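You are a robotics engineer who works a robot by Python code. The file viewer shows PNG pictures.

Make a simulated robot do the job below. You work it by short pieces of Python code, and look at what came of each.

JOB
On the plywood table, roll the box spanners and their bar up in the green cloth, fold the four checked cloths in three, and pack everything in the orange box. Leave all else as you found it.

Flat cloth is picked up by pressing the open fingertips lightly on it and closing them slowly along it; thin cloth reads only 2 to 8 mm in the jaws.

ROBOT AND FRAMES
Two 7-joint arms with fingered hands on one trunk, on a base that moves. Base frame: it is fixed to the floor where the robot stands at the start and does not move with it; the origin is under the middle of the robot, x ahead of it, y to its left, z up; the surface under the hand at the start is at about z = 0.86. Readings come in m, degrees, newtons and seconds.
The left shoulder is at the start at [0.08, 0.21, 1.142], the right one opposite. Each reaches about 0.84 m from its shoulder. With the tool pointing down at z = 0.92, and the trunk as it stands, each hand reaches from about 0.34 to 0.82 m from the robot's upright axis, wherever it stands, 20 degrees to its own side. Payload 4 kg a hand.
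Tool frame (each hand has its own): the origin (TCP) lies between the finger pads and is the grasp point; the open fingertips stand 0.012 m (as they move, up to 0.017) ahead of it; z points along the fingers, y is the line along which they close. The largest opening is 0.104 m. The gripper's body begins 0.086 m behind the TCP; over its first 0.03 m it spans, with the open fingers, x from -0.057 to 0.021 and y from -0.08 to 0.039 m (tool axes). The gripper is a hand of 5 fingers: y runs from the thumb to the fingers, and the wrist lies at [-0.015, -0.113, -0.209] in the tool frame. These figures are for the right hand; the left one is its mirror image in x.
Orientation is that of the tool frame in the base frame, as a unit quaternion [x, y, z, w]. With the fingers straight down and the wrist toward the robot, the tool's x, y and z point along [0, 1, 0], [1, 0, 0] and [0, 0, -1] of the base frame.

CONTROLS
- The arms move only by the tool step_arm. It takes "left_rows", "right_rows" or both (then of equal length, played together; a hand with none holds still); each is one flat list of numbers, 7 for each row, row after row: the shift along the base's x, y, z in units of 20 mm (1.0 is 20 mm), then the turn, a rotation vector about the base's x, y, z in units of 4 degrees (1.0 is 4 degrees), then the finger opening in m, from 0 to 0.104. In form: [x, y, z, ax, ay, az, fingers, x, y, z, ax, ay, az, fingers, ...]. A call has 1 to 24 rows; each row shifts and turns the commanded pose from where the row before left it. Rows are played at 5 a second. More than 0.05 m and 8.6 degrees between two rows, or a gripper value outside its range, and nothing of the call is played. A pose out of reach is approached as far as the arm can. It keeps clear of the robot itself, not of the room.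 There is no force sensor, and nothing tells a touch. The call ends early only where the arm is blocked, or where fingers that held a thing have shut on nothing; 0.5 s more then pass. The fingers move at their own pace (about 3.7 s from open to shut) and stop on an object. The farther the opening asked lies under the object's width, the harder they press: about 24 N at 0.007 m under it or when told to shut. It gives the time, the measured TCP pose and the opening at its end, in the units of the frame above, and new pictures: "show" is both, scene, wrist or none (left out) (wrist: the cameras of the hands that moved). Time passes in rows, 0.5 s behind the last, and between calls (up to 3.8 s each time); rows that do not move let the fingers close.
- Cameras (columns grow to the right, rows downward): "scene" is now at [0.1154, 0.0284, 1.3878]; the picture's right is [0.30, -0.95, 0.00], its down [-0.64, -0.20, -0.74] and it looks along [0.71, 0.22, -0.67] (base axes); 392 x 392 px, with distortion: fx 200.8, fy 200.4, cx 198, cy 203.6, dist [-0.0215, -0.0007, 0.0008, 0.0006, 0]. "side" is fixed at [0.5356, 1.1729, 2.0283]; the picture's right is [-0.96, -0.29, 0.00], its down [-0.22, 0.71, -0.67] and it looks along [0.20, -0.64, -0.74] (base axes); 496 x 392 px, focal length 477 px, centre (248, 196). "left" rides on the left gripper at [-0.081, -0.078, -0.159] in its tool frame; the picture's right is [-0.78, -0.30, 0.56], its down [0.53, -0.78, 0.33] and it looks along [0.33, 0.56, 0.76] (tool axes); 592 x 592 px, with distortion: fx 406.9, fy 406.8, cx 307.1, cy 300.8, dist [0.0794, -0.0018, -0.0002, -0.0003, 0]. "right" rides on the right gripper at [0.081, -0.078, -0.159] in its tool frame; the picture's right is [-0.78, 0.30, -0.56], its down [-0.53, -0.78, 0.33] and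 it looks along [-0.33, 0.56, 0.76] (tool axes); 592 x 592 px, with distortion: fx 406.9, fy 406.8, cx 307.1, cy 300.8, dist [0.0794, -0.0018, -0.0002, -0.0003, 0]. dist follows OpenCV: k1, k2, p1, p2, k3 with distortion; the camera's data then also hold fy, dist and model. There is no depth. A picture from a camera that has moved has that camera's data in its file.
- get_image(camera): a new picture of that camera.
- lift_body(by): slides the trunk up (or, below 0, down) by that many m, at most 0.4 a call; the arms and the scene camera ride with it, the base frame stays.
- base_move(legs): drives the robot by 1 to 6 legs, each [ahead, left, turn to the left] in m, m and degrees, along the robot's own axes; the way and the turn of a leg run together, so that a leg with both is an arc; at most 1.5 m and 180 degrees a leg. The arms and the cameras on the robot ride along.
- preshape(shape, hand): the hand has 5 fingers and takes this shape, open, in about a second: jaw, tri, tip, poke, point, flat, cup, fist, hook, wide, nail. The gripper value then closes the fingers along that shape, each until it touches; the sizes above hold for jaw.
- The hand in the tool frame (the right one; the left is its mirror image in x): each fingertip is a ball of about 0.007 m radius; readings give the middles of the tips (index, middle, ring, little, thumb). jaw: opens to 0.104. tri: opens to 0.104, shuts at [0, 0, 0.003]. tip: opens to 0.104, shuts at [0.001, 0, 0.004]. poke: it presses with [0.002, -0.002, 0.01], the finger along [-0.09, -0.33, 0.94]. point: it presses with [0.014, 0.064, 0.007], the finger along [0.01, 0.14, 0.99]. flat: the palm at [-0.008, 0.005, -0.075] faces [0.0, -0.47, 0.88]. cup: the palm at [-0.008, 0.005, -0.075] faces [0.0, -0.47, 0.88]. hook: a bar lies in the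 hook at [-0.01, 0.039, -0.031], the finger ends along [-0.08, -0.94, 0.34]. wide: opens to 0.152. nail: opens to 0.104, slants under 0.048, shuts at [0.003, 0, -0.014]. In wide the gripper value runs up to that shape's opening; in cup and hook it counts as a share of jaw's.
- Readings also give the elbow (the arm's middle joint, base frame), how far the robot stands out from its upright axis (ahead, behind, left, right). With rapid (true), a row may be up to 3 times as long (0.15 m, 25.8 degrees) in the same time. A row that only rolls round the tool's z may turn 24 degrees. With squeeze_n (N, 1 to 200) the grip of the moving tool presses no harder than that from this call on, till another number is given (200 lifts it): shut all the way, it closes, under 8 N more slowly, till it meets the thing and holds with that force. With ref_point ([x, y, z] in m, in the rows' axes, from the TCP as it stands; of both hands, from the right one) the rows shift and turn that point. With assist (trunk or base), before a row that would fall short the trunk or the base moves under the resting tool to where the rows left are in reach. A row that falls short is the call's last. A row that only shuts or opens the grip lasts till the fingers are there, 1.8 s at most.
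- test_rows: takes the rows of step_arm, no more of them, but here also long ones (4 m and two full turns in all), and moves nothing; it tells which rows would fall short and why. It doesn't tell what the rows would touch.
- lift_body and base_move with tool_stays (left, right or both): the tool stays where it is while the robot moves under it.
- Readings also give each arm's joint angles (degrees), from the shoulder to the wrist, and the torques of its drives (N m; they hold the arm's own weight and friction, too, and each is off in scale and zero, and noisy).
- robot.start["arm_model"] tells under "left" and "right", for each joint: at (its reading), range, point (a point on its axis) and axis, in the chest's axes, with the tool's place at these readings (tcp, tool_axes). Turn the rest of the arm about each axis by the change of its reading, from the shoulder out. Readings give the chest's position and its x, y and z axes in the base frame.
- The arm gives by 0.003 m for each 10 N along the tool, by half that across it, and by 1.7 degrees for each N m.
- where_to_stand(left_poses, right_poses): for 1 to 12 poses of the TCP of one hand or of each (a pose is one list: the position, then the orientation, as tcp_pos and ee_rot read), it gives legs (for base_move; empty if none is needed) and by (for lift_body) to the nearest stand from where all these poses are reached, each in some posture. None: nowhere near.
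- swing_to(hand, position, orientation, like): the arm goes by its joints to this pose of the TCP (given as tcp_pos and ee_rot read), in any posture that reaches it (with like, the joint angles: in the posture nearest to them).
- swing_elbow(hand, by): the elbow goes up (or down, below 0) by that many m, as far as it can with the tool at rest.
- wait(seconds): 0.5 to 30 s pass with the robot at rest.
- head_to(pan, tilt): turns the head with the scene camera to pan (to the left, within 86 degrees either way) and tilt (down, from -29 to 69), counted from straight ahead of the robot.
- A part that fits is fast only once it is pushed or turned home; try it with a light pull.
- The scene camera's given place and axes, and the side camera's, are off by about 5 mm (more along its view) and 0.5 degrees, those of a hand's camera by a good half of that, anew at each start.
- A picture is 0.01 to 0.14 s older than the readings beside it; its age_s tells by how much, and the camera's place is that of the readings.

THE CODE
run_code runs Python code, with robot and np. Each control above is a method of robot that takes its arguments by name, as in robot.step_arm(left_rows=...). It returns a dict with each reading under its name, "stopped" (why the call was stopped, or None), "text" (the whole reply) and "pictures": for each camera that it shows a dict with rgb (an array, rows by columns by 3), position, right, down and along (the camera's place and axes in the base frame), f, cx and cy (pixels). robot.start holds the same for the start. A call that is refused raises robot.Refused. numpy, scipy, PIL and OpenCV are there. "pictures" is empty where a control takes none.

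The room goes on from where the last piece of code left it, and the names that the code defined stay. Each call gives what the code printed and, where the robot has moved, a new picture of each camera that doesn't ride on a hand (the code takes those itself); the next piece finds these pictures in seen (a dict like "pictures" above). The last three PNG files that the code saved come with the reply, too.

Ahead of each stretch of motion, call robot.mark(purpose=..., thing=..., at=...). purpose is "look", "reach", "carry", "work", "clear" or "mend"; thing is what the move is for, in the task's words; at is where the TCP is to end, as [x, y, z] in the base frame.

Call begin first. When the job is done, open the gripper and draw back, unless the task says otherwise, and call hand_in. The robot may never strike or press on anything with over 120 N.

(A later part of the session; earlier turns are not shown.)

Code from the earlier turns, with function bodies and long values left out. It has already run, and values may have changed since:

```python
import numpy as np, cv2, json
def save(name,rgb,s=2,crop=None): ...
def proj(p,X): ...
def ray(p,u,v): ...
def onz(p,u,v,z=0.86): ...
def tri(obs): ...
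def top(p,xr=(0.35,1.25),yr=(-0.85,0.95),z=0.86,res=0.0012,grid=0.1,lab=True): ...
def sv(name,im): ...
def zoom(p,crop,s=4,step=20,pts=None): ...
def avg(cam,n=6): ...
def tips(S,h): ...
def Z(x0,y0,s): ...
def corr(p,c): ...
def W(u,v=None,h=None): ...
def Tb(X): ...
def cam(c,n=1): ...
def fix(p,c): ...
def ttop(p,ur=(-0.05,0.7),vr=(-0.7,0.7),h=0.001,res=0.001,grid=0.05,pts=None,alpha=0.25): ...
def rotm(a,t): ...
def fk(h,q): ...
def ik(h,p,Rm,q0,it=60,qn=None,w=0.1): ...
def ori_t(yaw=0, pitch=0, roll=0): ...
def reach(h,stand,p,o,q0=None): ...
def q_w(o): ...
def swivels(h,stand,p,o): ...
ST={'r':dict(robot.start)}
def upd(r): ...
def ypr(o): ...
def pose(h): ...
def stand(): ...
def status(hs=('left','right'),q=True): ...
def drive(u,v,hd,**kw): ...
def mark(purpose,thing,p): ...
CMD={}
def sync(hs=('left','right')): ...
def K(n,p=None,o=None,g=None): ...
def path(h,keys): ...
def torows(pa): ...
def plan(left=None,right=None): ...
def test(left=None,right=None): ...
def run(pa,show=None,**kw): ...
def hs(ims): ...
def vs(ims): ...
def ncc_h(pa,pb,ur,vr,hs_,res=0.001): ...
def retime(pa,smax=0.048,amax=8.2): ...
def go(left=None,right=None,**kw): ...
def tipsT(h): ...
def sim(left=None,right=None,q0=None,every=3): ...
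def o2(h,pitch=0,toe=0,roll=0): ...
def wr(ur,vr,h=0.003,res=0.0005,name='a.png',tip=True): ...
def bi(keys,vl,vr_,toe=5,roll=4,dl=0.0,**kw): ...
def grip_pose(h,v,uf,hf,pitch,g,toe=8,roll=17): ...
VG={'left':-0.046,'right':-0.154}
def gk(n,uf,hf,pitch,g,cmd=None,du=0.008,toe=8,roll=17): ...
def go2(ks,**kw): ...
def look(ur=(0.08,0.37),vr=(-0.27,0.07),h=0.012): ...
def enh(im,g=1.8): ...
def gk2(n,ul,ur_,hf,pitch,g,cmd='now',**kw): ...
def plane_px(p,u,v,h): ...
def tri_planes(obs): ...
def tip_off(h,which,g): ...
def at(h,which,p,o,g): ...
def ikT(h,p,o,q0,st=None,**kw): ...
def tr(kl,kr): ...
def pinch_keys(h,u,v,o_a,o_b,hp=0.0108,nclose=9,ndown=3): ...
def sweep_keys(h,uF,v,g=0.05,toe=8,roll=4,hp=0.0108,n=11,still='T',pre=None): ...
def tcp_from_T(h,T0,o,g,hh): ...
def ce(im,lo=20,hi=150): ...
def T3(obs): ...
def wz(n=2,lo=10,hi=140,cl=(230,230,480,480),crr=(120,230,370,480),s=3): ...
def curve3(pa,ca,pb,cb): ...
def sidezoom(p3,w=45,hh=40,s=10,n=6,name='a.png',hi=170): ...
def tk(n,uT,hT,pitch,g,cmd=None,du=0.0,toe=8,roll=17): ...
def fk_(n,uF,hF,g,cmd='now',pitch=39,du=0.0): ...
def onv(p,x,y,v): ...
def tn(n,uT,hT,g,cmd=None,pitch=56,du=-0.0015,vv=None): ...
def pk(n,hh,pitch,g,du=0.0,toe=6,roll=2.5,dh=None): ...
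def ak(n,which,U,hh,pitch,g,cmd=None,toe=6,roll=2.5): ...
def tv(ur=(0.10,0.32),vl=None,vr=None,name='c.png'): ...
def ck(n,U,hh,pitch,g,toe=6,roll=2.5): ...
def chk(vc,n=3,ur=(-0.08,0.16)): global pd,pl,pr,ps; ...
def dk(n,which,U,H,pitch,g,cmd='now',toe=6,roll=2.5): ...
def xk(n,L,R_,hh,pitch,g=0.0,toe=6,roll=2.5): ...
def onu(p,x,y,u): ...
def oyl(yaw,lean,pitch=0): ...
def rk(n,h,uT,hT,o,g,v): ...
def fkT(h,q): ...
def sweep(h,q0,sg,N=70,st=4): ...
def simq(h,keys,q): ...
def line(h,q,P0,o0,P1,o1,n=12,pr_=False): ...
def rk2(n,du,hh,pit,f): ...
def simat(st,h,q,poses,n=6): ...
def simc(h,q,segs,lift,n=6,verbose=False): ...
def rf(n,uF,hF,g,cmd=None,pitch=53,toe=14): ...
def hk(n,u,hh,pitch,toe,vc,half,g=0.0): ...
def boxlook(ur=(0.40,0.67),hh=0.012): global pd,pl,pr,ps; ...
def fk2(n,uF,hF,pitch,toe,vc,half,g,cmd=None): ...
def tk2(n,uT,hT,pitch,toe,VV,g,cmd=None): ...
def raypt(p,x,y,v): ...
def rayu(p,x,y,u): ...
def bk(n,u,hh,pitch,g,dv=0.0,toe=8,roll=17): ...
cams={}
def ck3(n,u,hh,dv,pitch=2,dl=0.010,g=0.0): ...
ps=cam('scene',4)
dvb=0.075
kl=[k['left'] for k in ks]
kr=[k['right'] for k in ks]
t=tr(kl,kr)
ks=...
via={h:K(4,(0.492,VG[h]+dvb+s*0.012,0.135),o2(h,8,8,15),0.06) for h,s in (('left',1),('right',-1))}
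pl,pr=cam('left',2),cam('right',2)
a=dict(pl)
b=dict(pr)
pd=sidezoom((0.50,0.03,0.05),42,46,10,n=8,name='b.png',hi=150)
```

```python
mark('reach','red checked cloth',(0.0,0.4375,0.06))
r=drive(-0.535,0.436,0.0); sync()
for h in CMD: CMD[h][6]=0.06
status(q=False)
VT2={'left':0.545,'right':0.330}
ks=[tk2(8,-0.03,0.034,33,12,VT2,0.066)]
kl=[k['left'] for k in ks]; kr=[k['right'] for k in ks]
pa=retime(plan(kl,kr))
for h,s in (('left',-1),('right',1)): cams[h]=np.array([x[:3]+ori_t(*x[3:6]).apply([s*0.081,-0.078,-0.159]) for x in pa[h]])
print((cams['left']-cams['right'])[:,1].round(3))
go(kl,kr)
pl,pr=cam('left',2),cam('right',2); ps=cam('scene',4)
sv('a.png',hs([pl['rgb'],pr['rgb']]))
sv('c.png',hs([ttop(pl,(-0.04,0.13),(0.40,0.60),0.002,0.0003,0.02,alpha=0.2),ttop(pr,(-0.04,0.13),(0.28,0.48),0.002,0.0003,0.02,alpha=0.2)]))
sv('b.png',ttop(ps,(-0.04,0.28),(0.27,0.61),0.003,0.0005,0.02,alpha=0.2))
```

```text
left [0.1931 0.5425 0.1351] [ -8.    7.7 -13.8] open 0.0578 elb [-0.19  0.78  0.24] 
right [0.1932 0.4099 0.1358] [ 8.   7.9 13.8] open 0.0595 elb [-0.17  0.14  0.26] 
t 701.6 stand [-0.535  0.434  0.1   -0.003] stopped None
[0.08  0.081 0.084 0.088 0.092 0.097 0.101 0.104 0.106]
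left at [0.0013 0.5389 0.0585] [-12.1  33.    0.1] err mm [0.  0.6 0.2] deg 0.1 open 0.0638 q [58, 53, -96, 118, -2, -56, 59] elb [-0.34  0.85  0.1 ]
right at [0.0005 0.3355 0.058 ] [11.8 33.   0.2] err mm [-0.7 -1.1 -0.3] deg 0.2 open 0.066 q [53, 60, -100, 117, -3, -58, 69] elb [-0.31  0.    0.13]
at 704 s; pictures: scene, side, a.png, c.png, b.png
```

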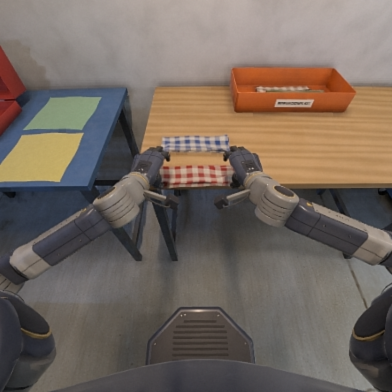

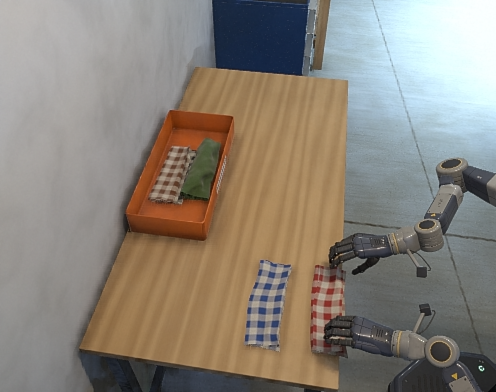

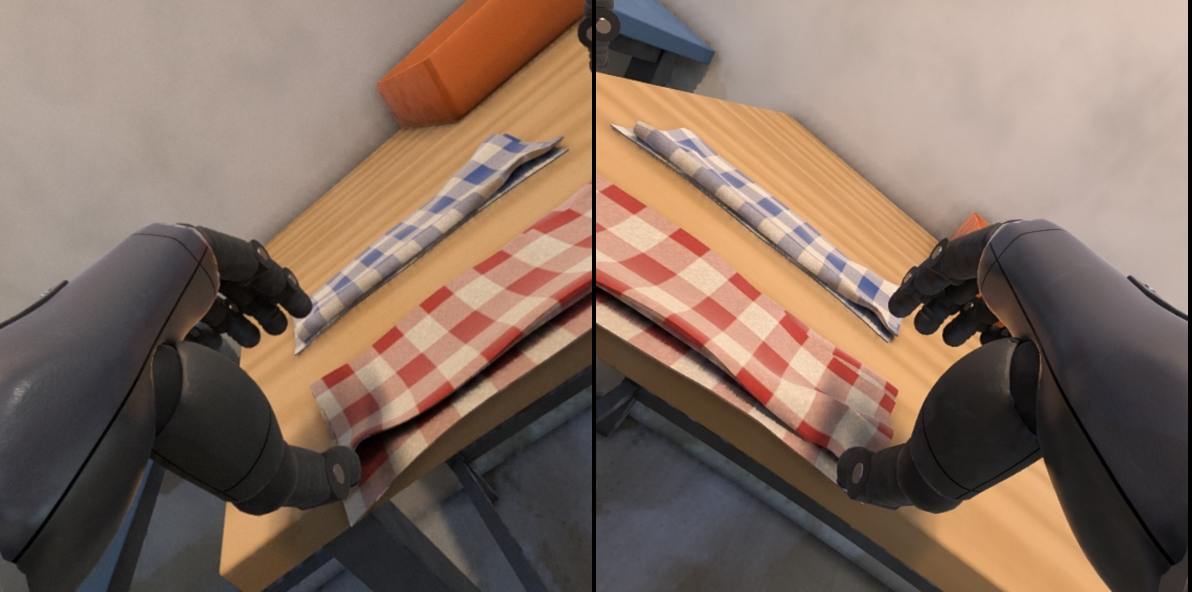

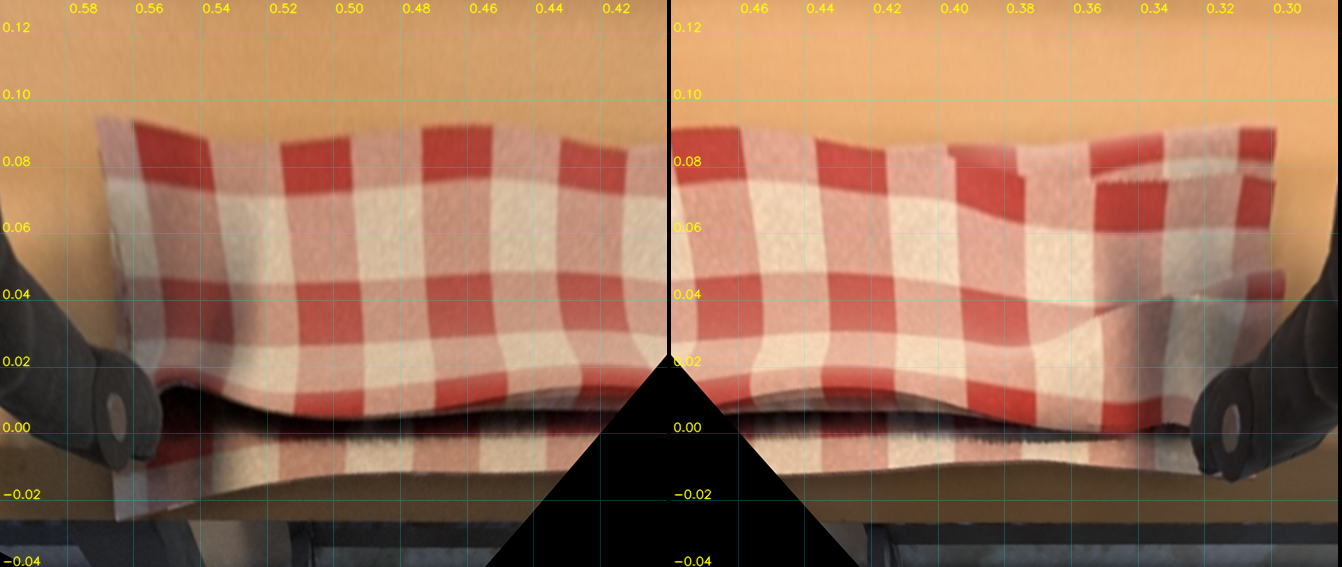

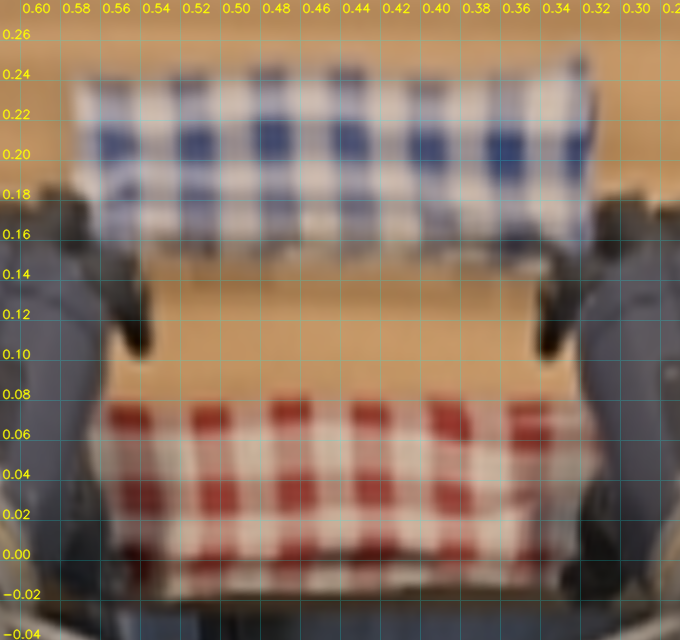

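```python
VN={'left':0.531,'right':0.334}
UF={'left':0.025,'right':0.022}
mark('reach','red checked cloth',(0.0,0.4325,-0.019))
ks=[tk2(3,-0.032,-0.014,44,13,{'left':0.542,'right':0.323},0.066),rf(3,{h:UF[h]-0.002 for h in UF},0.027,0.066),rf(3,UF,0.0108,0.066),rf(3,0.0115,0.0108,0.066)]
go2(ks)
print(tipsT('left')[[0,1,4]].round(4),tipsT('right')[[0,1,4]].round(4))
pl,pr=wz(2,0,200,cl=(200,220,450,500),crr=(140,220,390,500))
ps=cam('scene',8); sv('c.png',ttop(ps,(-0.05,0.11),(0.27,0.61),0.008,0.0004,0.02,alpha=0.2))
```

```text
left at [-0.0149  0.5379 -0.0187] [-14.1  53.    0.1] err mm [-0.1  0.3  0.2] deg 0.1 open 0.064 q [90, 31, -127, 104, -78, -26, 104] elb [-0.47  0.81  0.03]
right at [-0.0151  0.3266 -0.0187] [14.2 52.8  0.1] err mm [-0.3 -0.9  0.2] deg 0.3 open 0.0665 q [83, 35, -126, 104, -75, -31, 106] elb [-0.45  0.04  0.04]
[[ 0.0098  0.5261  0.012 ]
 [ 0.015   0.5427  0.0114]
 [-0.036   0.5427 -0.0528]] [[ 0.0102  0.3393  0.0105]
 [ 0.015   0.3224  0.011 ]
 [-0.0369  0.3211 -0.0534]]
at 707 s; pictures: scene, side, a.png, b.png, c.png
```

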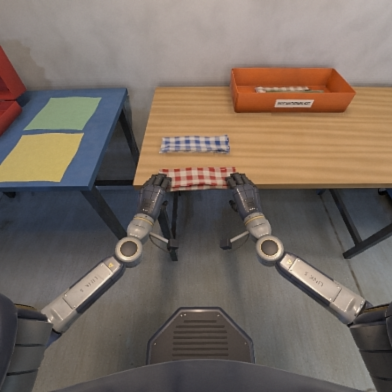

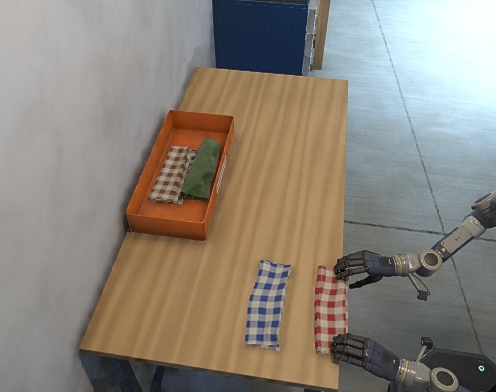

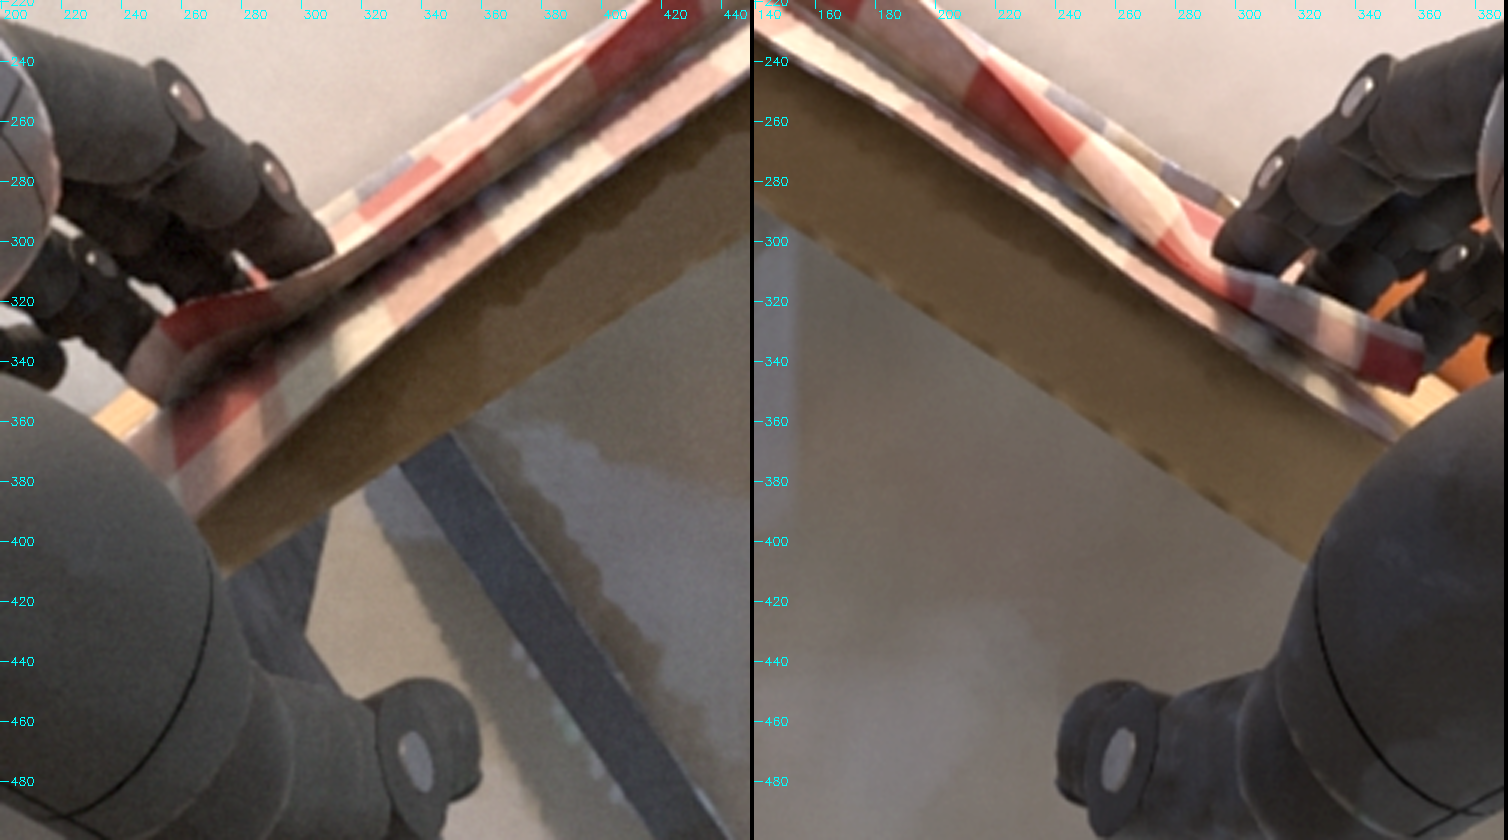

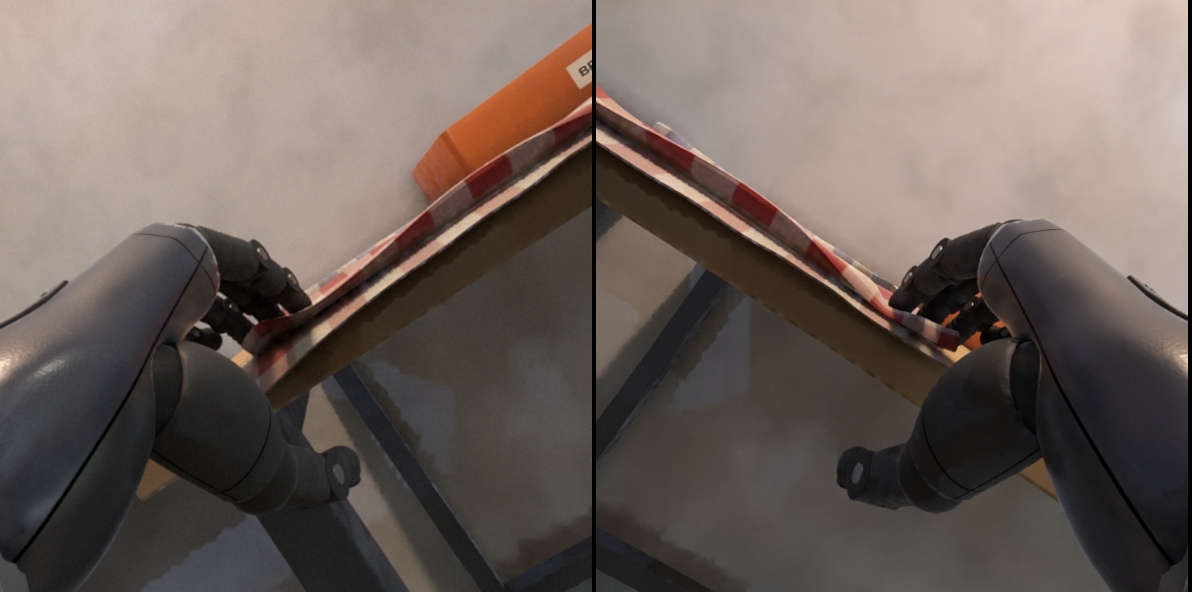

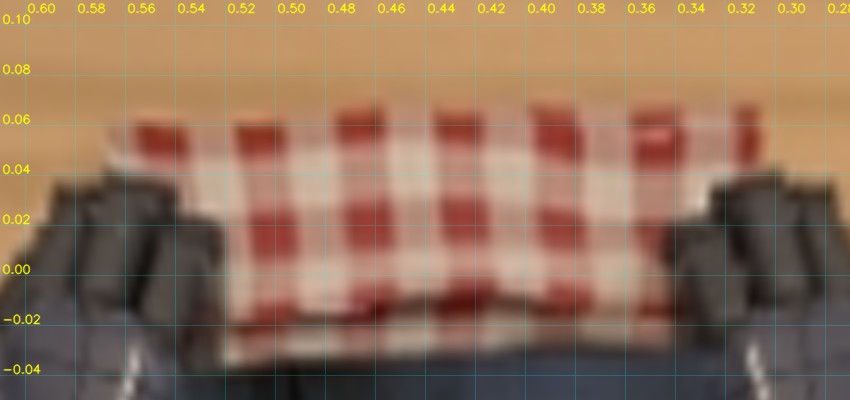

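```python
mark('work','red checked cloth',(-0.009,0.4325,0.009))
go2([rf(8,0.0105,0.011,0.021),rf(4,-0.001,0.0118,0.002),rf(2,-0.002,0.0128,0.001,cmd=0.0)],squeeze_n=14)
pl,pr=wz(2,0,200,cl=(200,260,420,460),crr=(170,260,390,460))
ps=cam('scene',8); sv('c.png',ttop(ps,(-0.05,0.11),(0.27,0.61),0.008,0.0004,0.02,alpha=0.2))
print(ST['r']['left_fingertips'],ST['r']['right_fingertips'])
```

```text
left at [-0.0095  0.5325  0.0118] [-14.2  53.2   0.1] err mm [-0.2 -0.3  2.7] deg 0.2 open 0.0 q [85, 32, -122, 108, -65, -27, 91] elb [-0.46  0.81  0.03]
right at [-0.01    0.3312  0.0095] [14.2 52.9  0.2] err mm [-0.7 -0.9  0.4] deg 0.3 open 0.0025 q [80, 35, -122, 108, -64, -31, 95] elb [-0.44  0.04  0.04]
[[-0.0048, 0.0047, 0.005], [0.0126, 0.0027, 0.007], [0.0283, 0.0003, 0.0011], [0.043, 0.0019, -0.0114], [0.0011, -0.0094, 0.003]] [[0.0059, 0.0092, 0.0036], [-0.0104, 0.0089, 0.0039], [-0.0283, 0.0043, 0.0001], [-0.0433, 0.005, -0.0127], [-0.0004, -0.0063, 0.0019]]
at 711 s; pictures: scene, side, a.png, b.png, c.png
```

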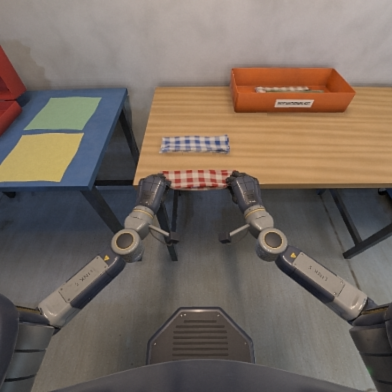

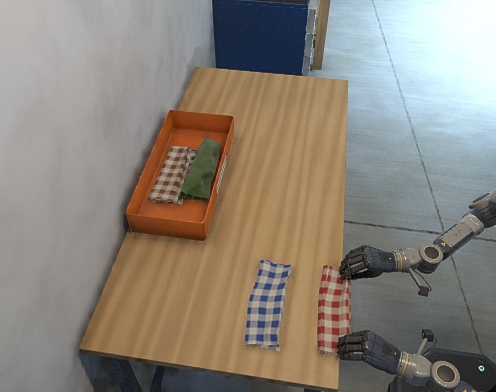

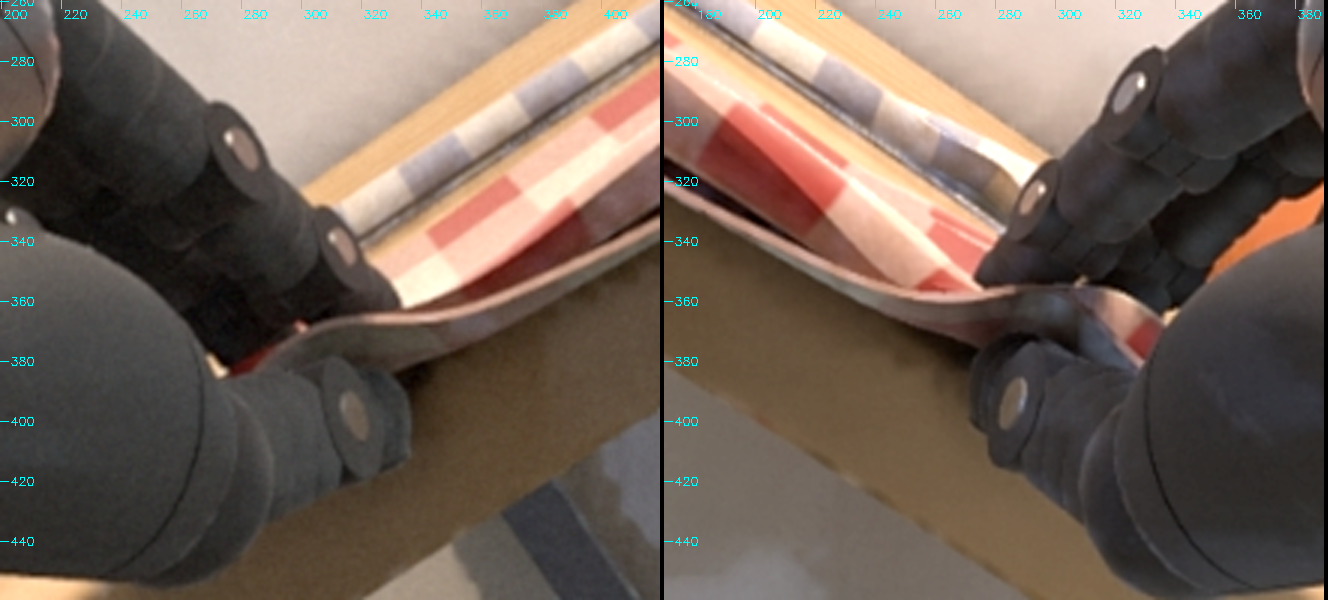

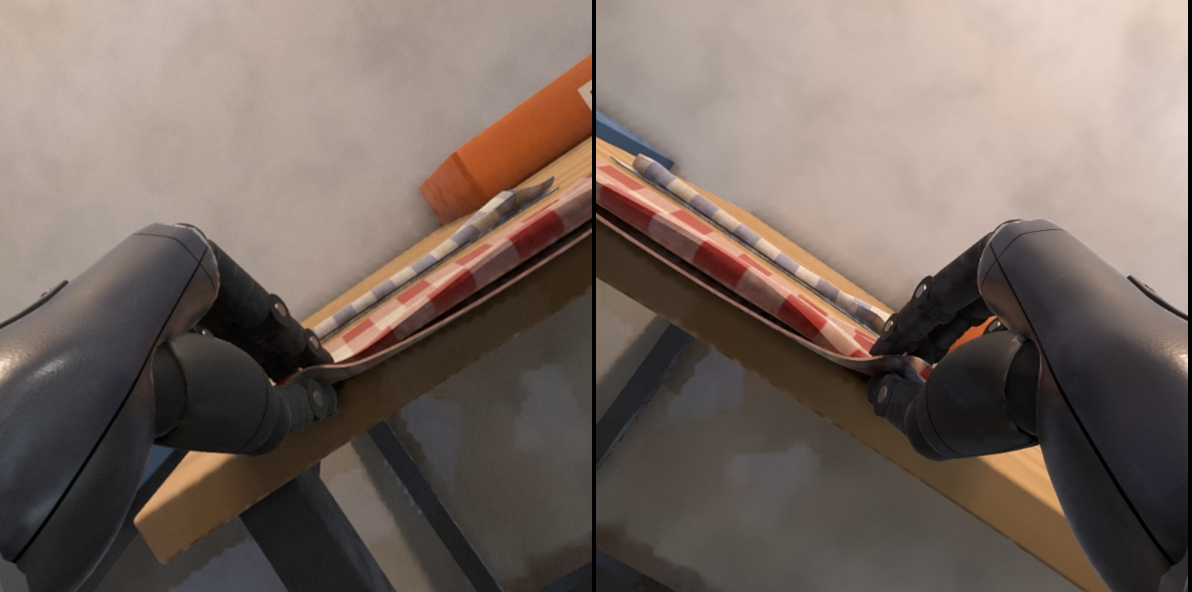

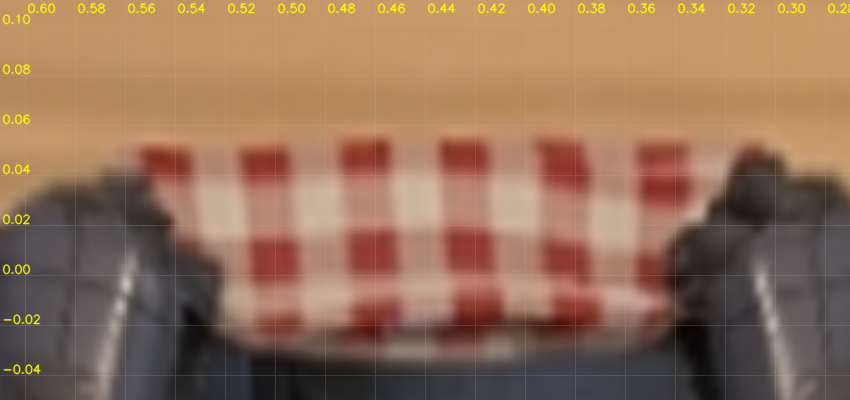

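```python
vc,half=0.4322,0.1005
mark('carry','red checked cloth',(0.11,vc,0.21))
go2([hk(4,-0.004,0.04,53,14,vc,half),hk(3,0.03,0.11,49,13,vc,half),hk(4,0.11,0.21,42,12,vc,half)])
pl,pr=cam('left'),cam('right'); sv('a.png',hs([pl['rgb'],pr['rgb']]))
pd=sidezoom((0.11,vc,0.17),50,55,8,name='b.png',hi=200)
ps=cam('scene',4); sv('c.png',zoom(ps,(130,70,270,190),6,20))
```

```text
left at [0.1106 0.5323 0.2106] [-12.1  41.9  -0.1] err mm [ 0.6 -0.4  0.6] deg 0.2 open 0.0 q [42, 78, -77, 102, 17, -52, 62] elb [-0.25  0.85  0.21]
right at [0.1102 0.3308 0.2105] [11.9 42.   0.2] err mm [ 0.2 -0.9  0.5] deg 0.2 open 0.0025 q [42, 80, -79, 102, 17, -51, 64] elb [-0.25  0.01  0.22]
at 714 s; pictures: scene, side, a.png, b.png, c.png
```

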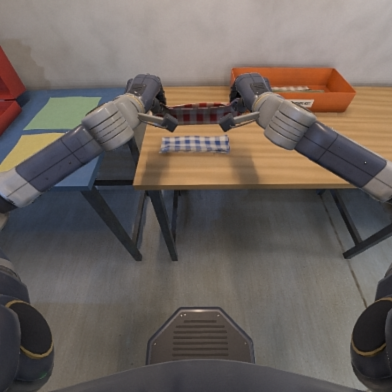

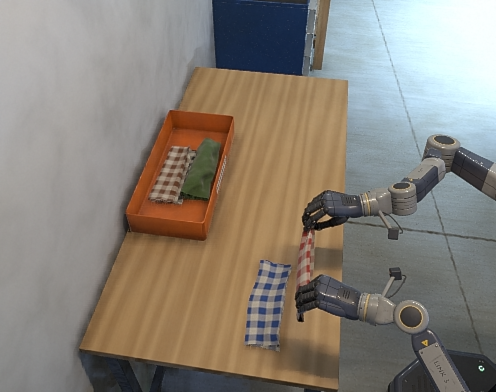

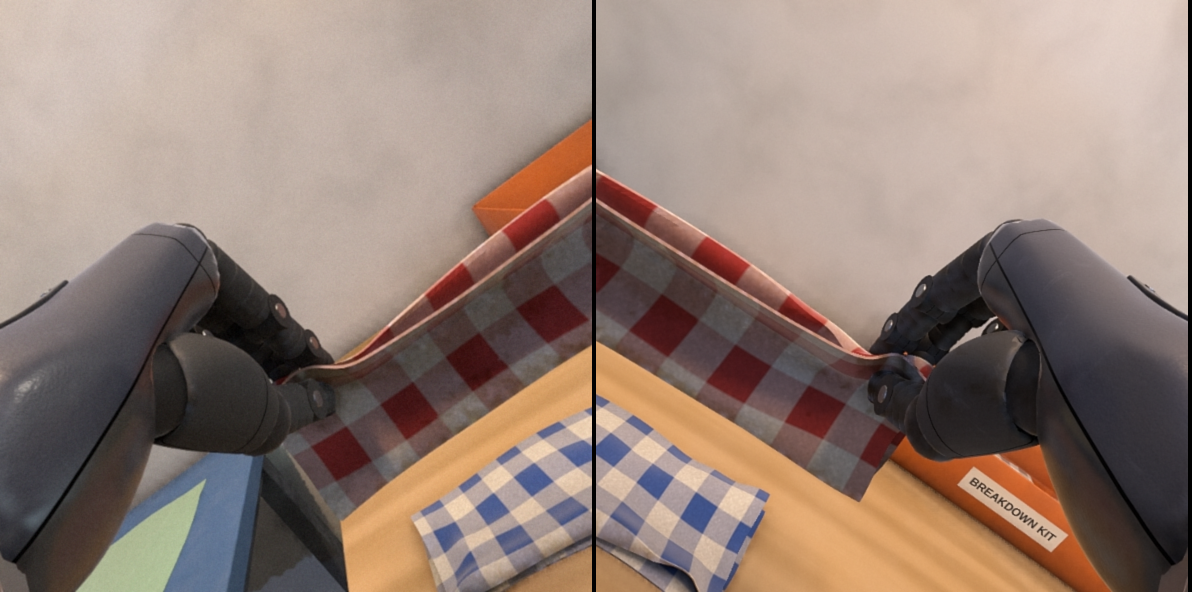

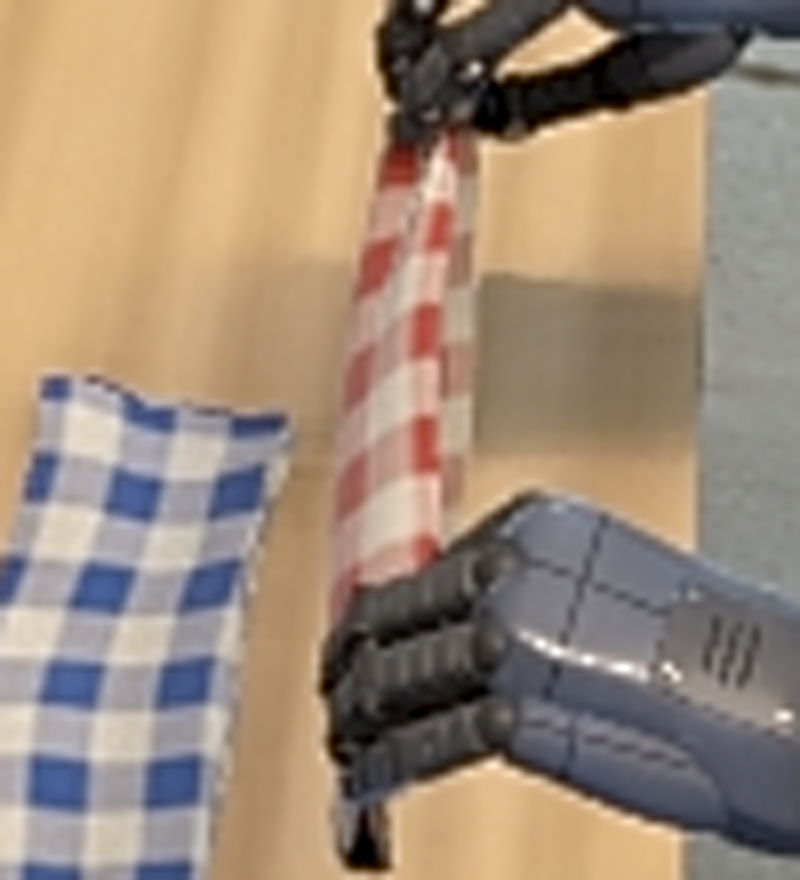

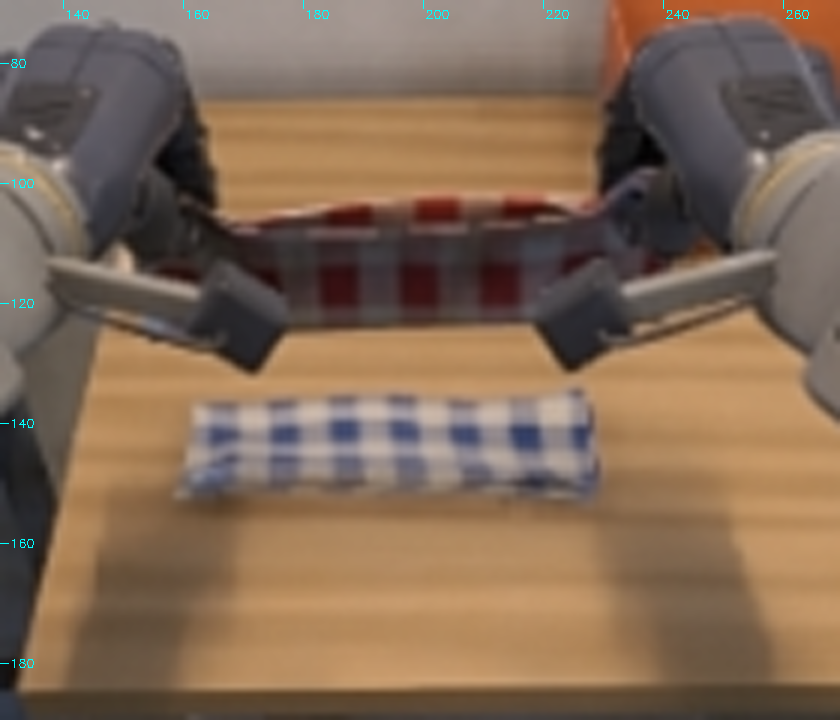

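```python
mark('carry','red checked cloth',(0.44,0.02,0.21))
r=drive(-0.205,0.018,0.0); sync()
for h in CMD: CMD[h][6]=0.0
status(q=False)
pl,pr=cam('left'),cam('right'); sv('d.png',hs([pl['rgb'],pr['rgb']]))
vc=0.015
ks=[hk(3,0.535,0.195,38,12,vc,half),hk(3,0.606,0.13,36,11,vc,half),hk(2,0.613,0.088,34,11,vc,half),hk(3,0.595,0.059,30,10,vc,half),hk(4,0.571,0.040,27,10,vc,half)]
kl=[k['left'] for k in ks]; kr=[k['right'] for k in ks]
t=tr(kl,kr); print(t)
pd=sidezoom((0.45,0.02,0.15),45,45,9,name='b.png',hi=200)
```

```text
left [0.4379 0.1097 0.21  ] [-12.1  41.9  -0.1] open 0.0 elb [0.08 0.43 0.21] 
right [ 0.4375 -0.0919  0.2091] [12.  42.   0.1] open 0.0025 elb [ 0.08 -0.41  0.22] 
t 717.9 stand [-0.207  0.009 -0.2   -0.003] stopped None
(15, 'every row is in reach')
at 718 s; pictures: scene, side, d.png, b.png
```

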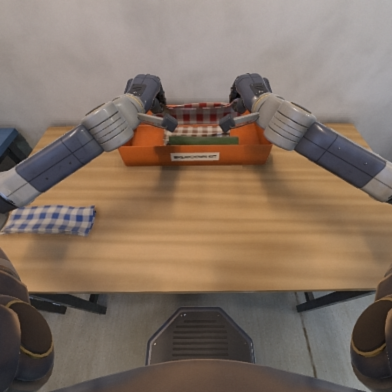

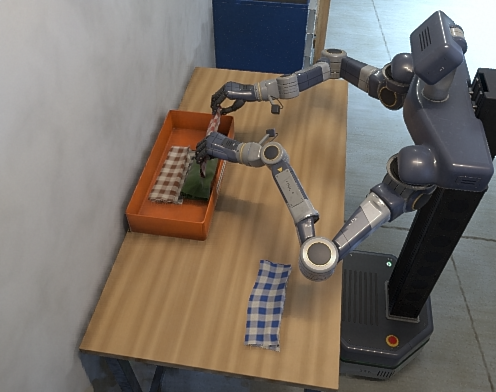

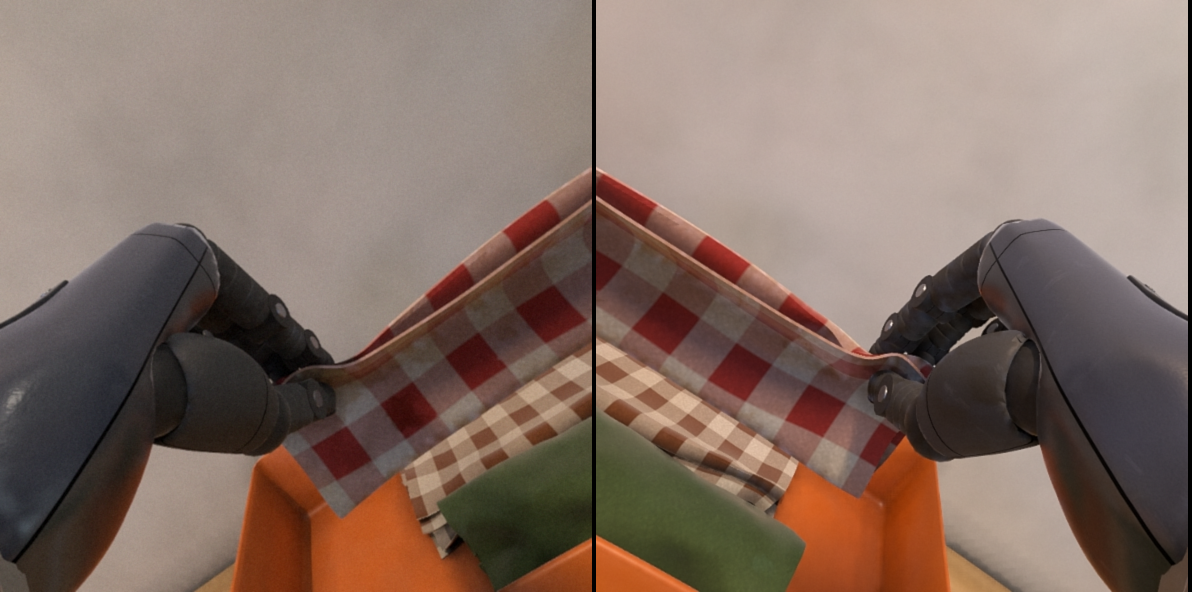

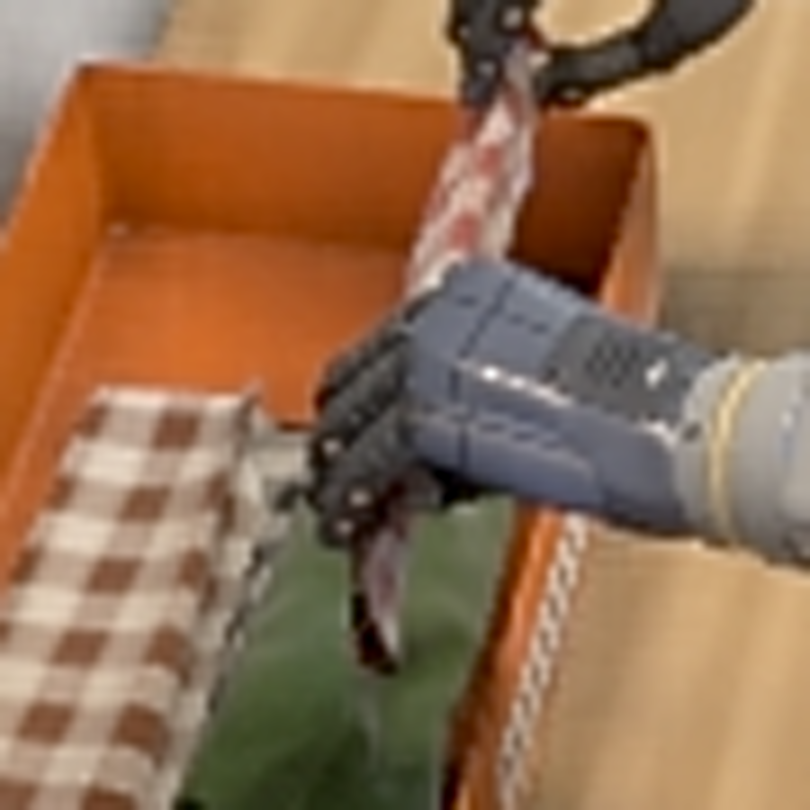

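```python
ks=[hk(3,0.535,0.195,41,12,vc,half),hk(3,0.609,0.138,41,11,vc,half),hk(2,0.617,0.097,40,11,vc,half),hk(4,0.594,0.060,33,10,vc,half),hk(4,0.568,0.040,27,10,vc,half)]
kl=[k['left'] for k in ks]; kr=[k['right'] for k in ks]
t=tr(kl,kr); print(t)
if 'every row' in t[1]:
    mark('carry','red checked cloth',(0.568,vc,0.04))
    go(kl,kr); boxlook(hh=0.03)
```

```text
(16, 'every row is in reach')
left at [0.5675 0.1161 0.0402] [-9.9 27.1  0. ] err mm [-0.5  0.6  0.2] deg 0.2 open 0.0 q [22, 74, -85, 56, 29, -31, 51] elb [0.13 0.35 0.2 ]
right at [ 0.5676 -0.0846  0.0399] [ 9.9 26.9 -0.3] err mm [-0.4  0.9 -0.1] deg 0.4 open 0.0025 q [20, 75, -86, 55, 28, -31, 54] elb [ 0.14 -0.32  0.2 ]
at 721 s; pictures: scene, side, a.png, b.png, c.png
```

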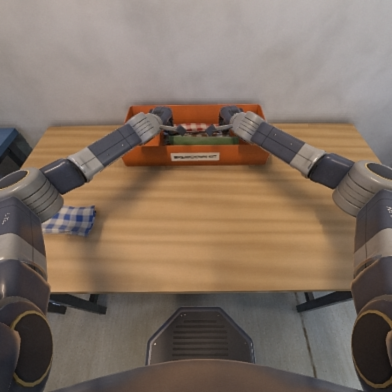

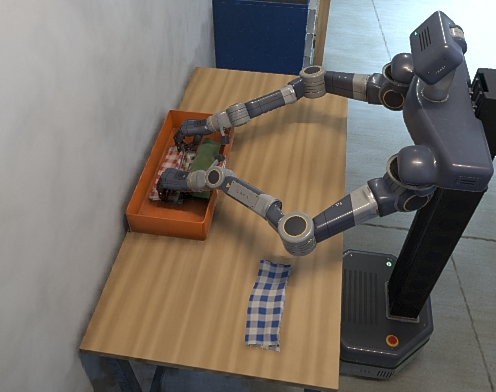

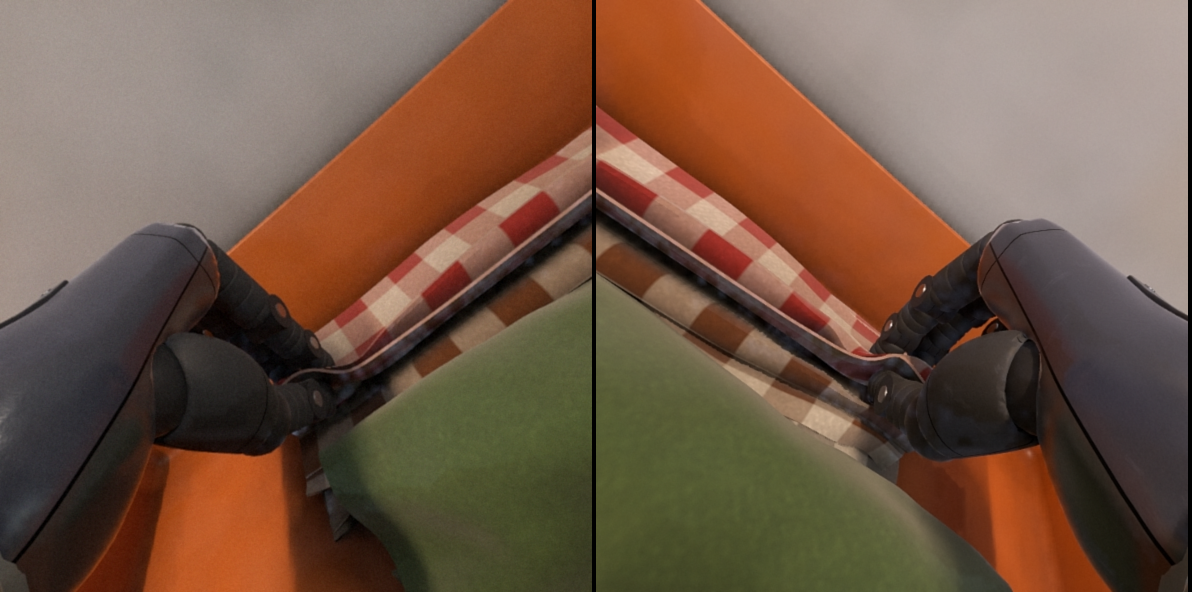

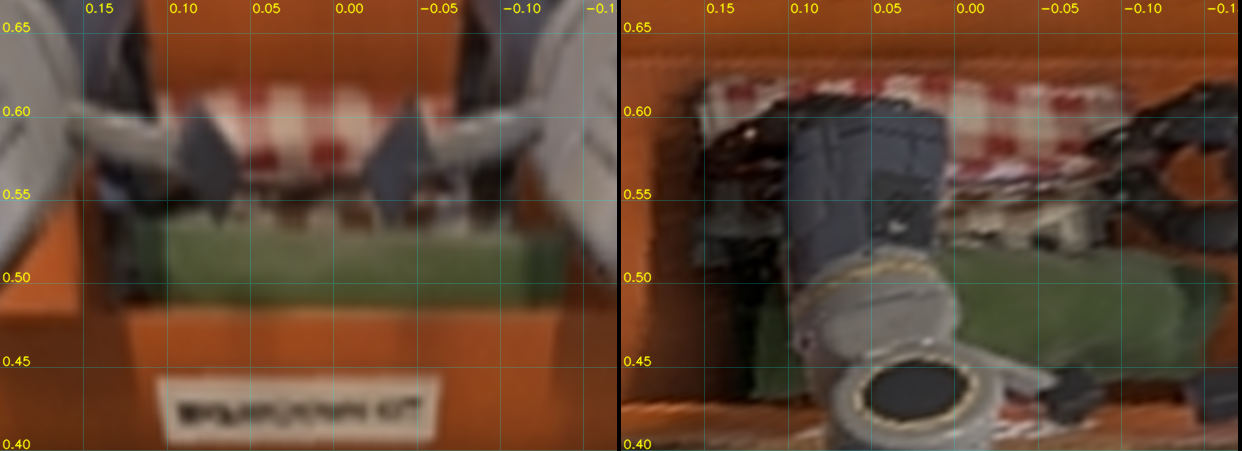

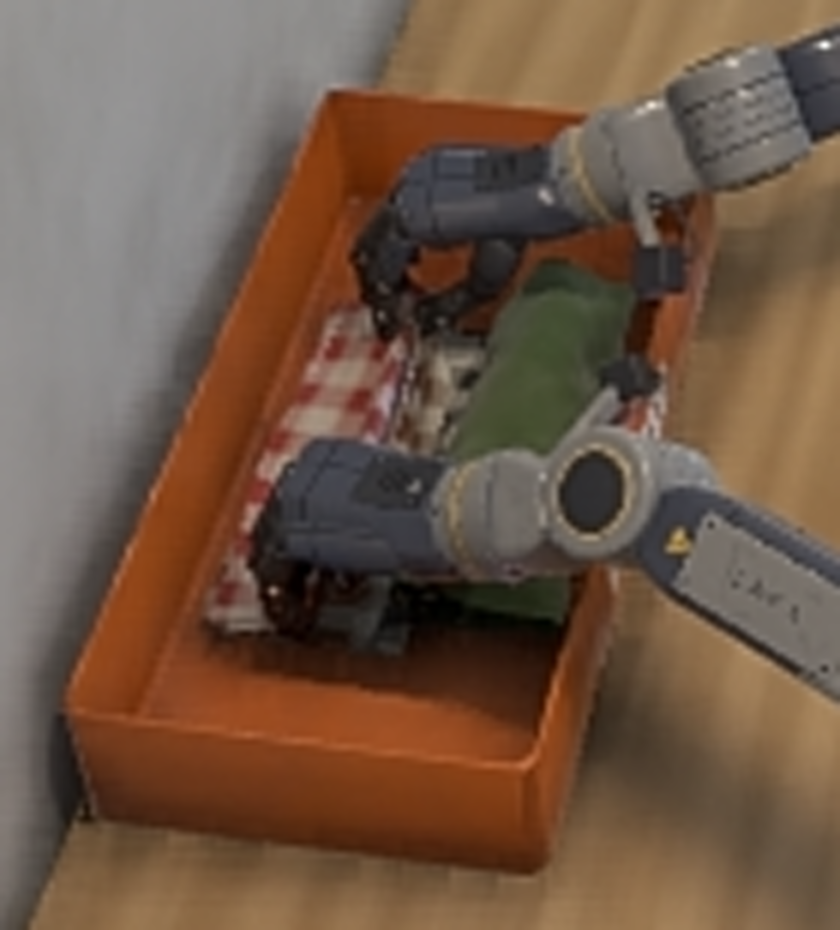

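```python
mark('clear','red checked cloth',(0.53,vc,0.10))
go2([fk2(3,0.575,0.052,24,10,vc,half,0.018),fk2(2,0.564,0.057,22,10,vc,half,0.024),hk(3,0.532,0.10,19,9,vc,half,0.032)])
boxlook(hh=0.03)
```

```text
left at [0.5317 0.116  0.1007] [-9.2 19.1 -0. ] err mm [-0.3  0.5  0.7] deg 0.2 open 0.0315 q [25, 85, -85, 64, 48, -46, 44] elb [0.14 0.36 0.25]
right at [ 0.5316 -0.0847  0.1004] [ 8.9 19.1 -0.2] err mm [-0.4  0.8  0.4] deg 0.2 open 0.0318 q [23, 85, -86, 64, 47, -46, 47] elb [ 0.14 -0.34  0.25]
at 724 s; pictures: scene, side, a.png, b.png, c.png
```

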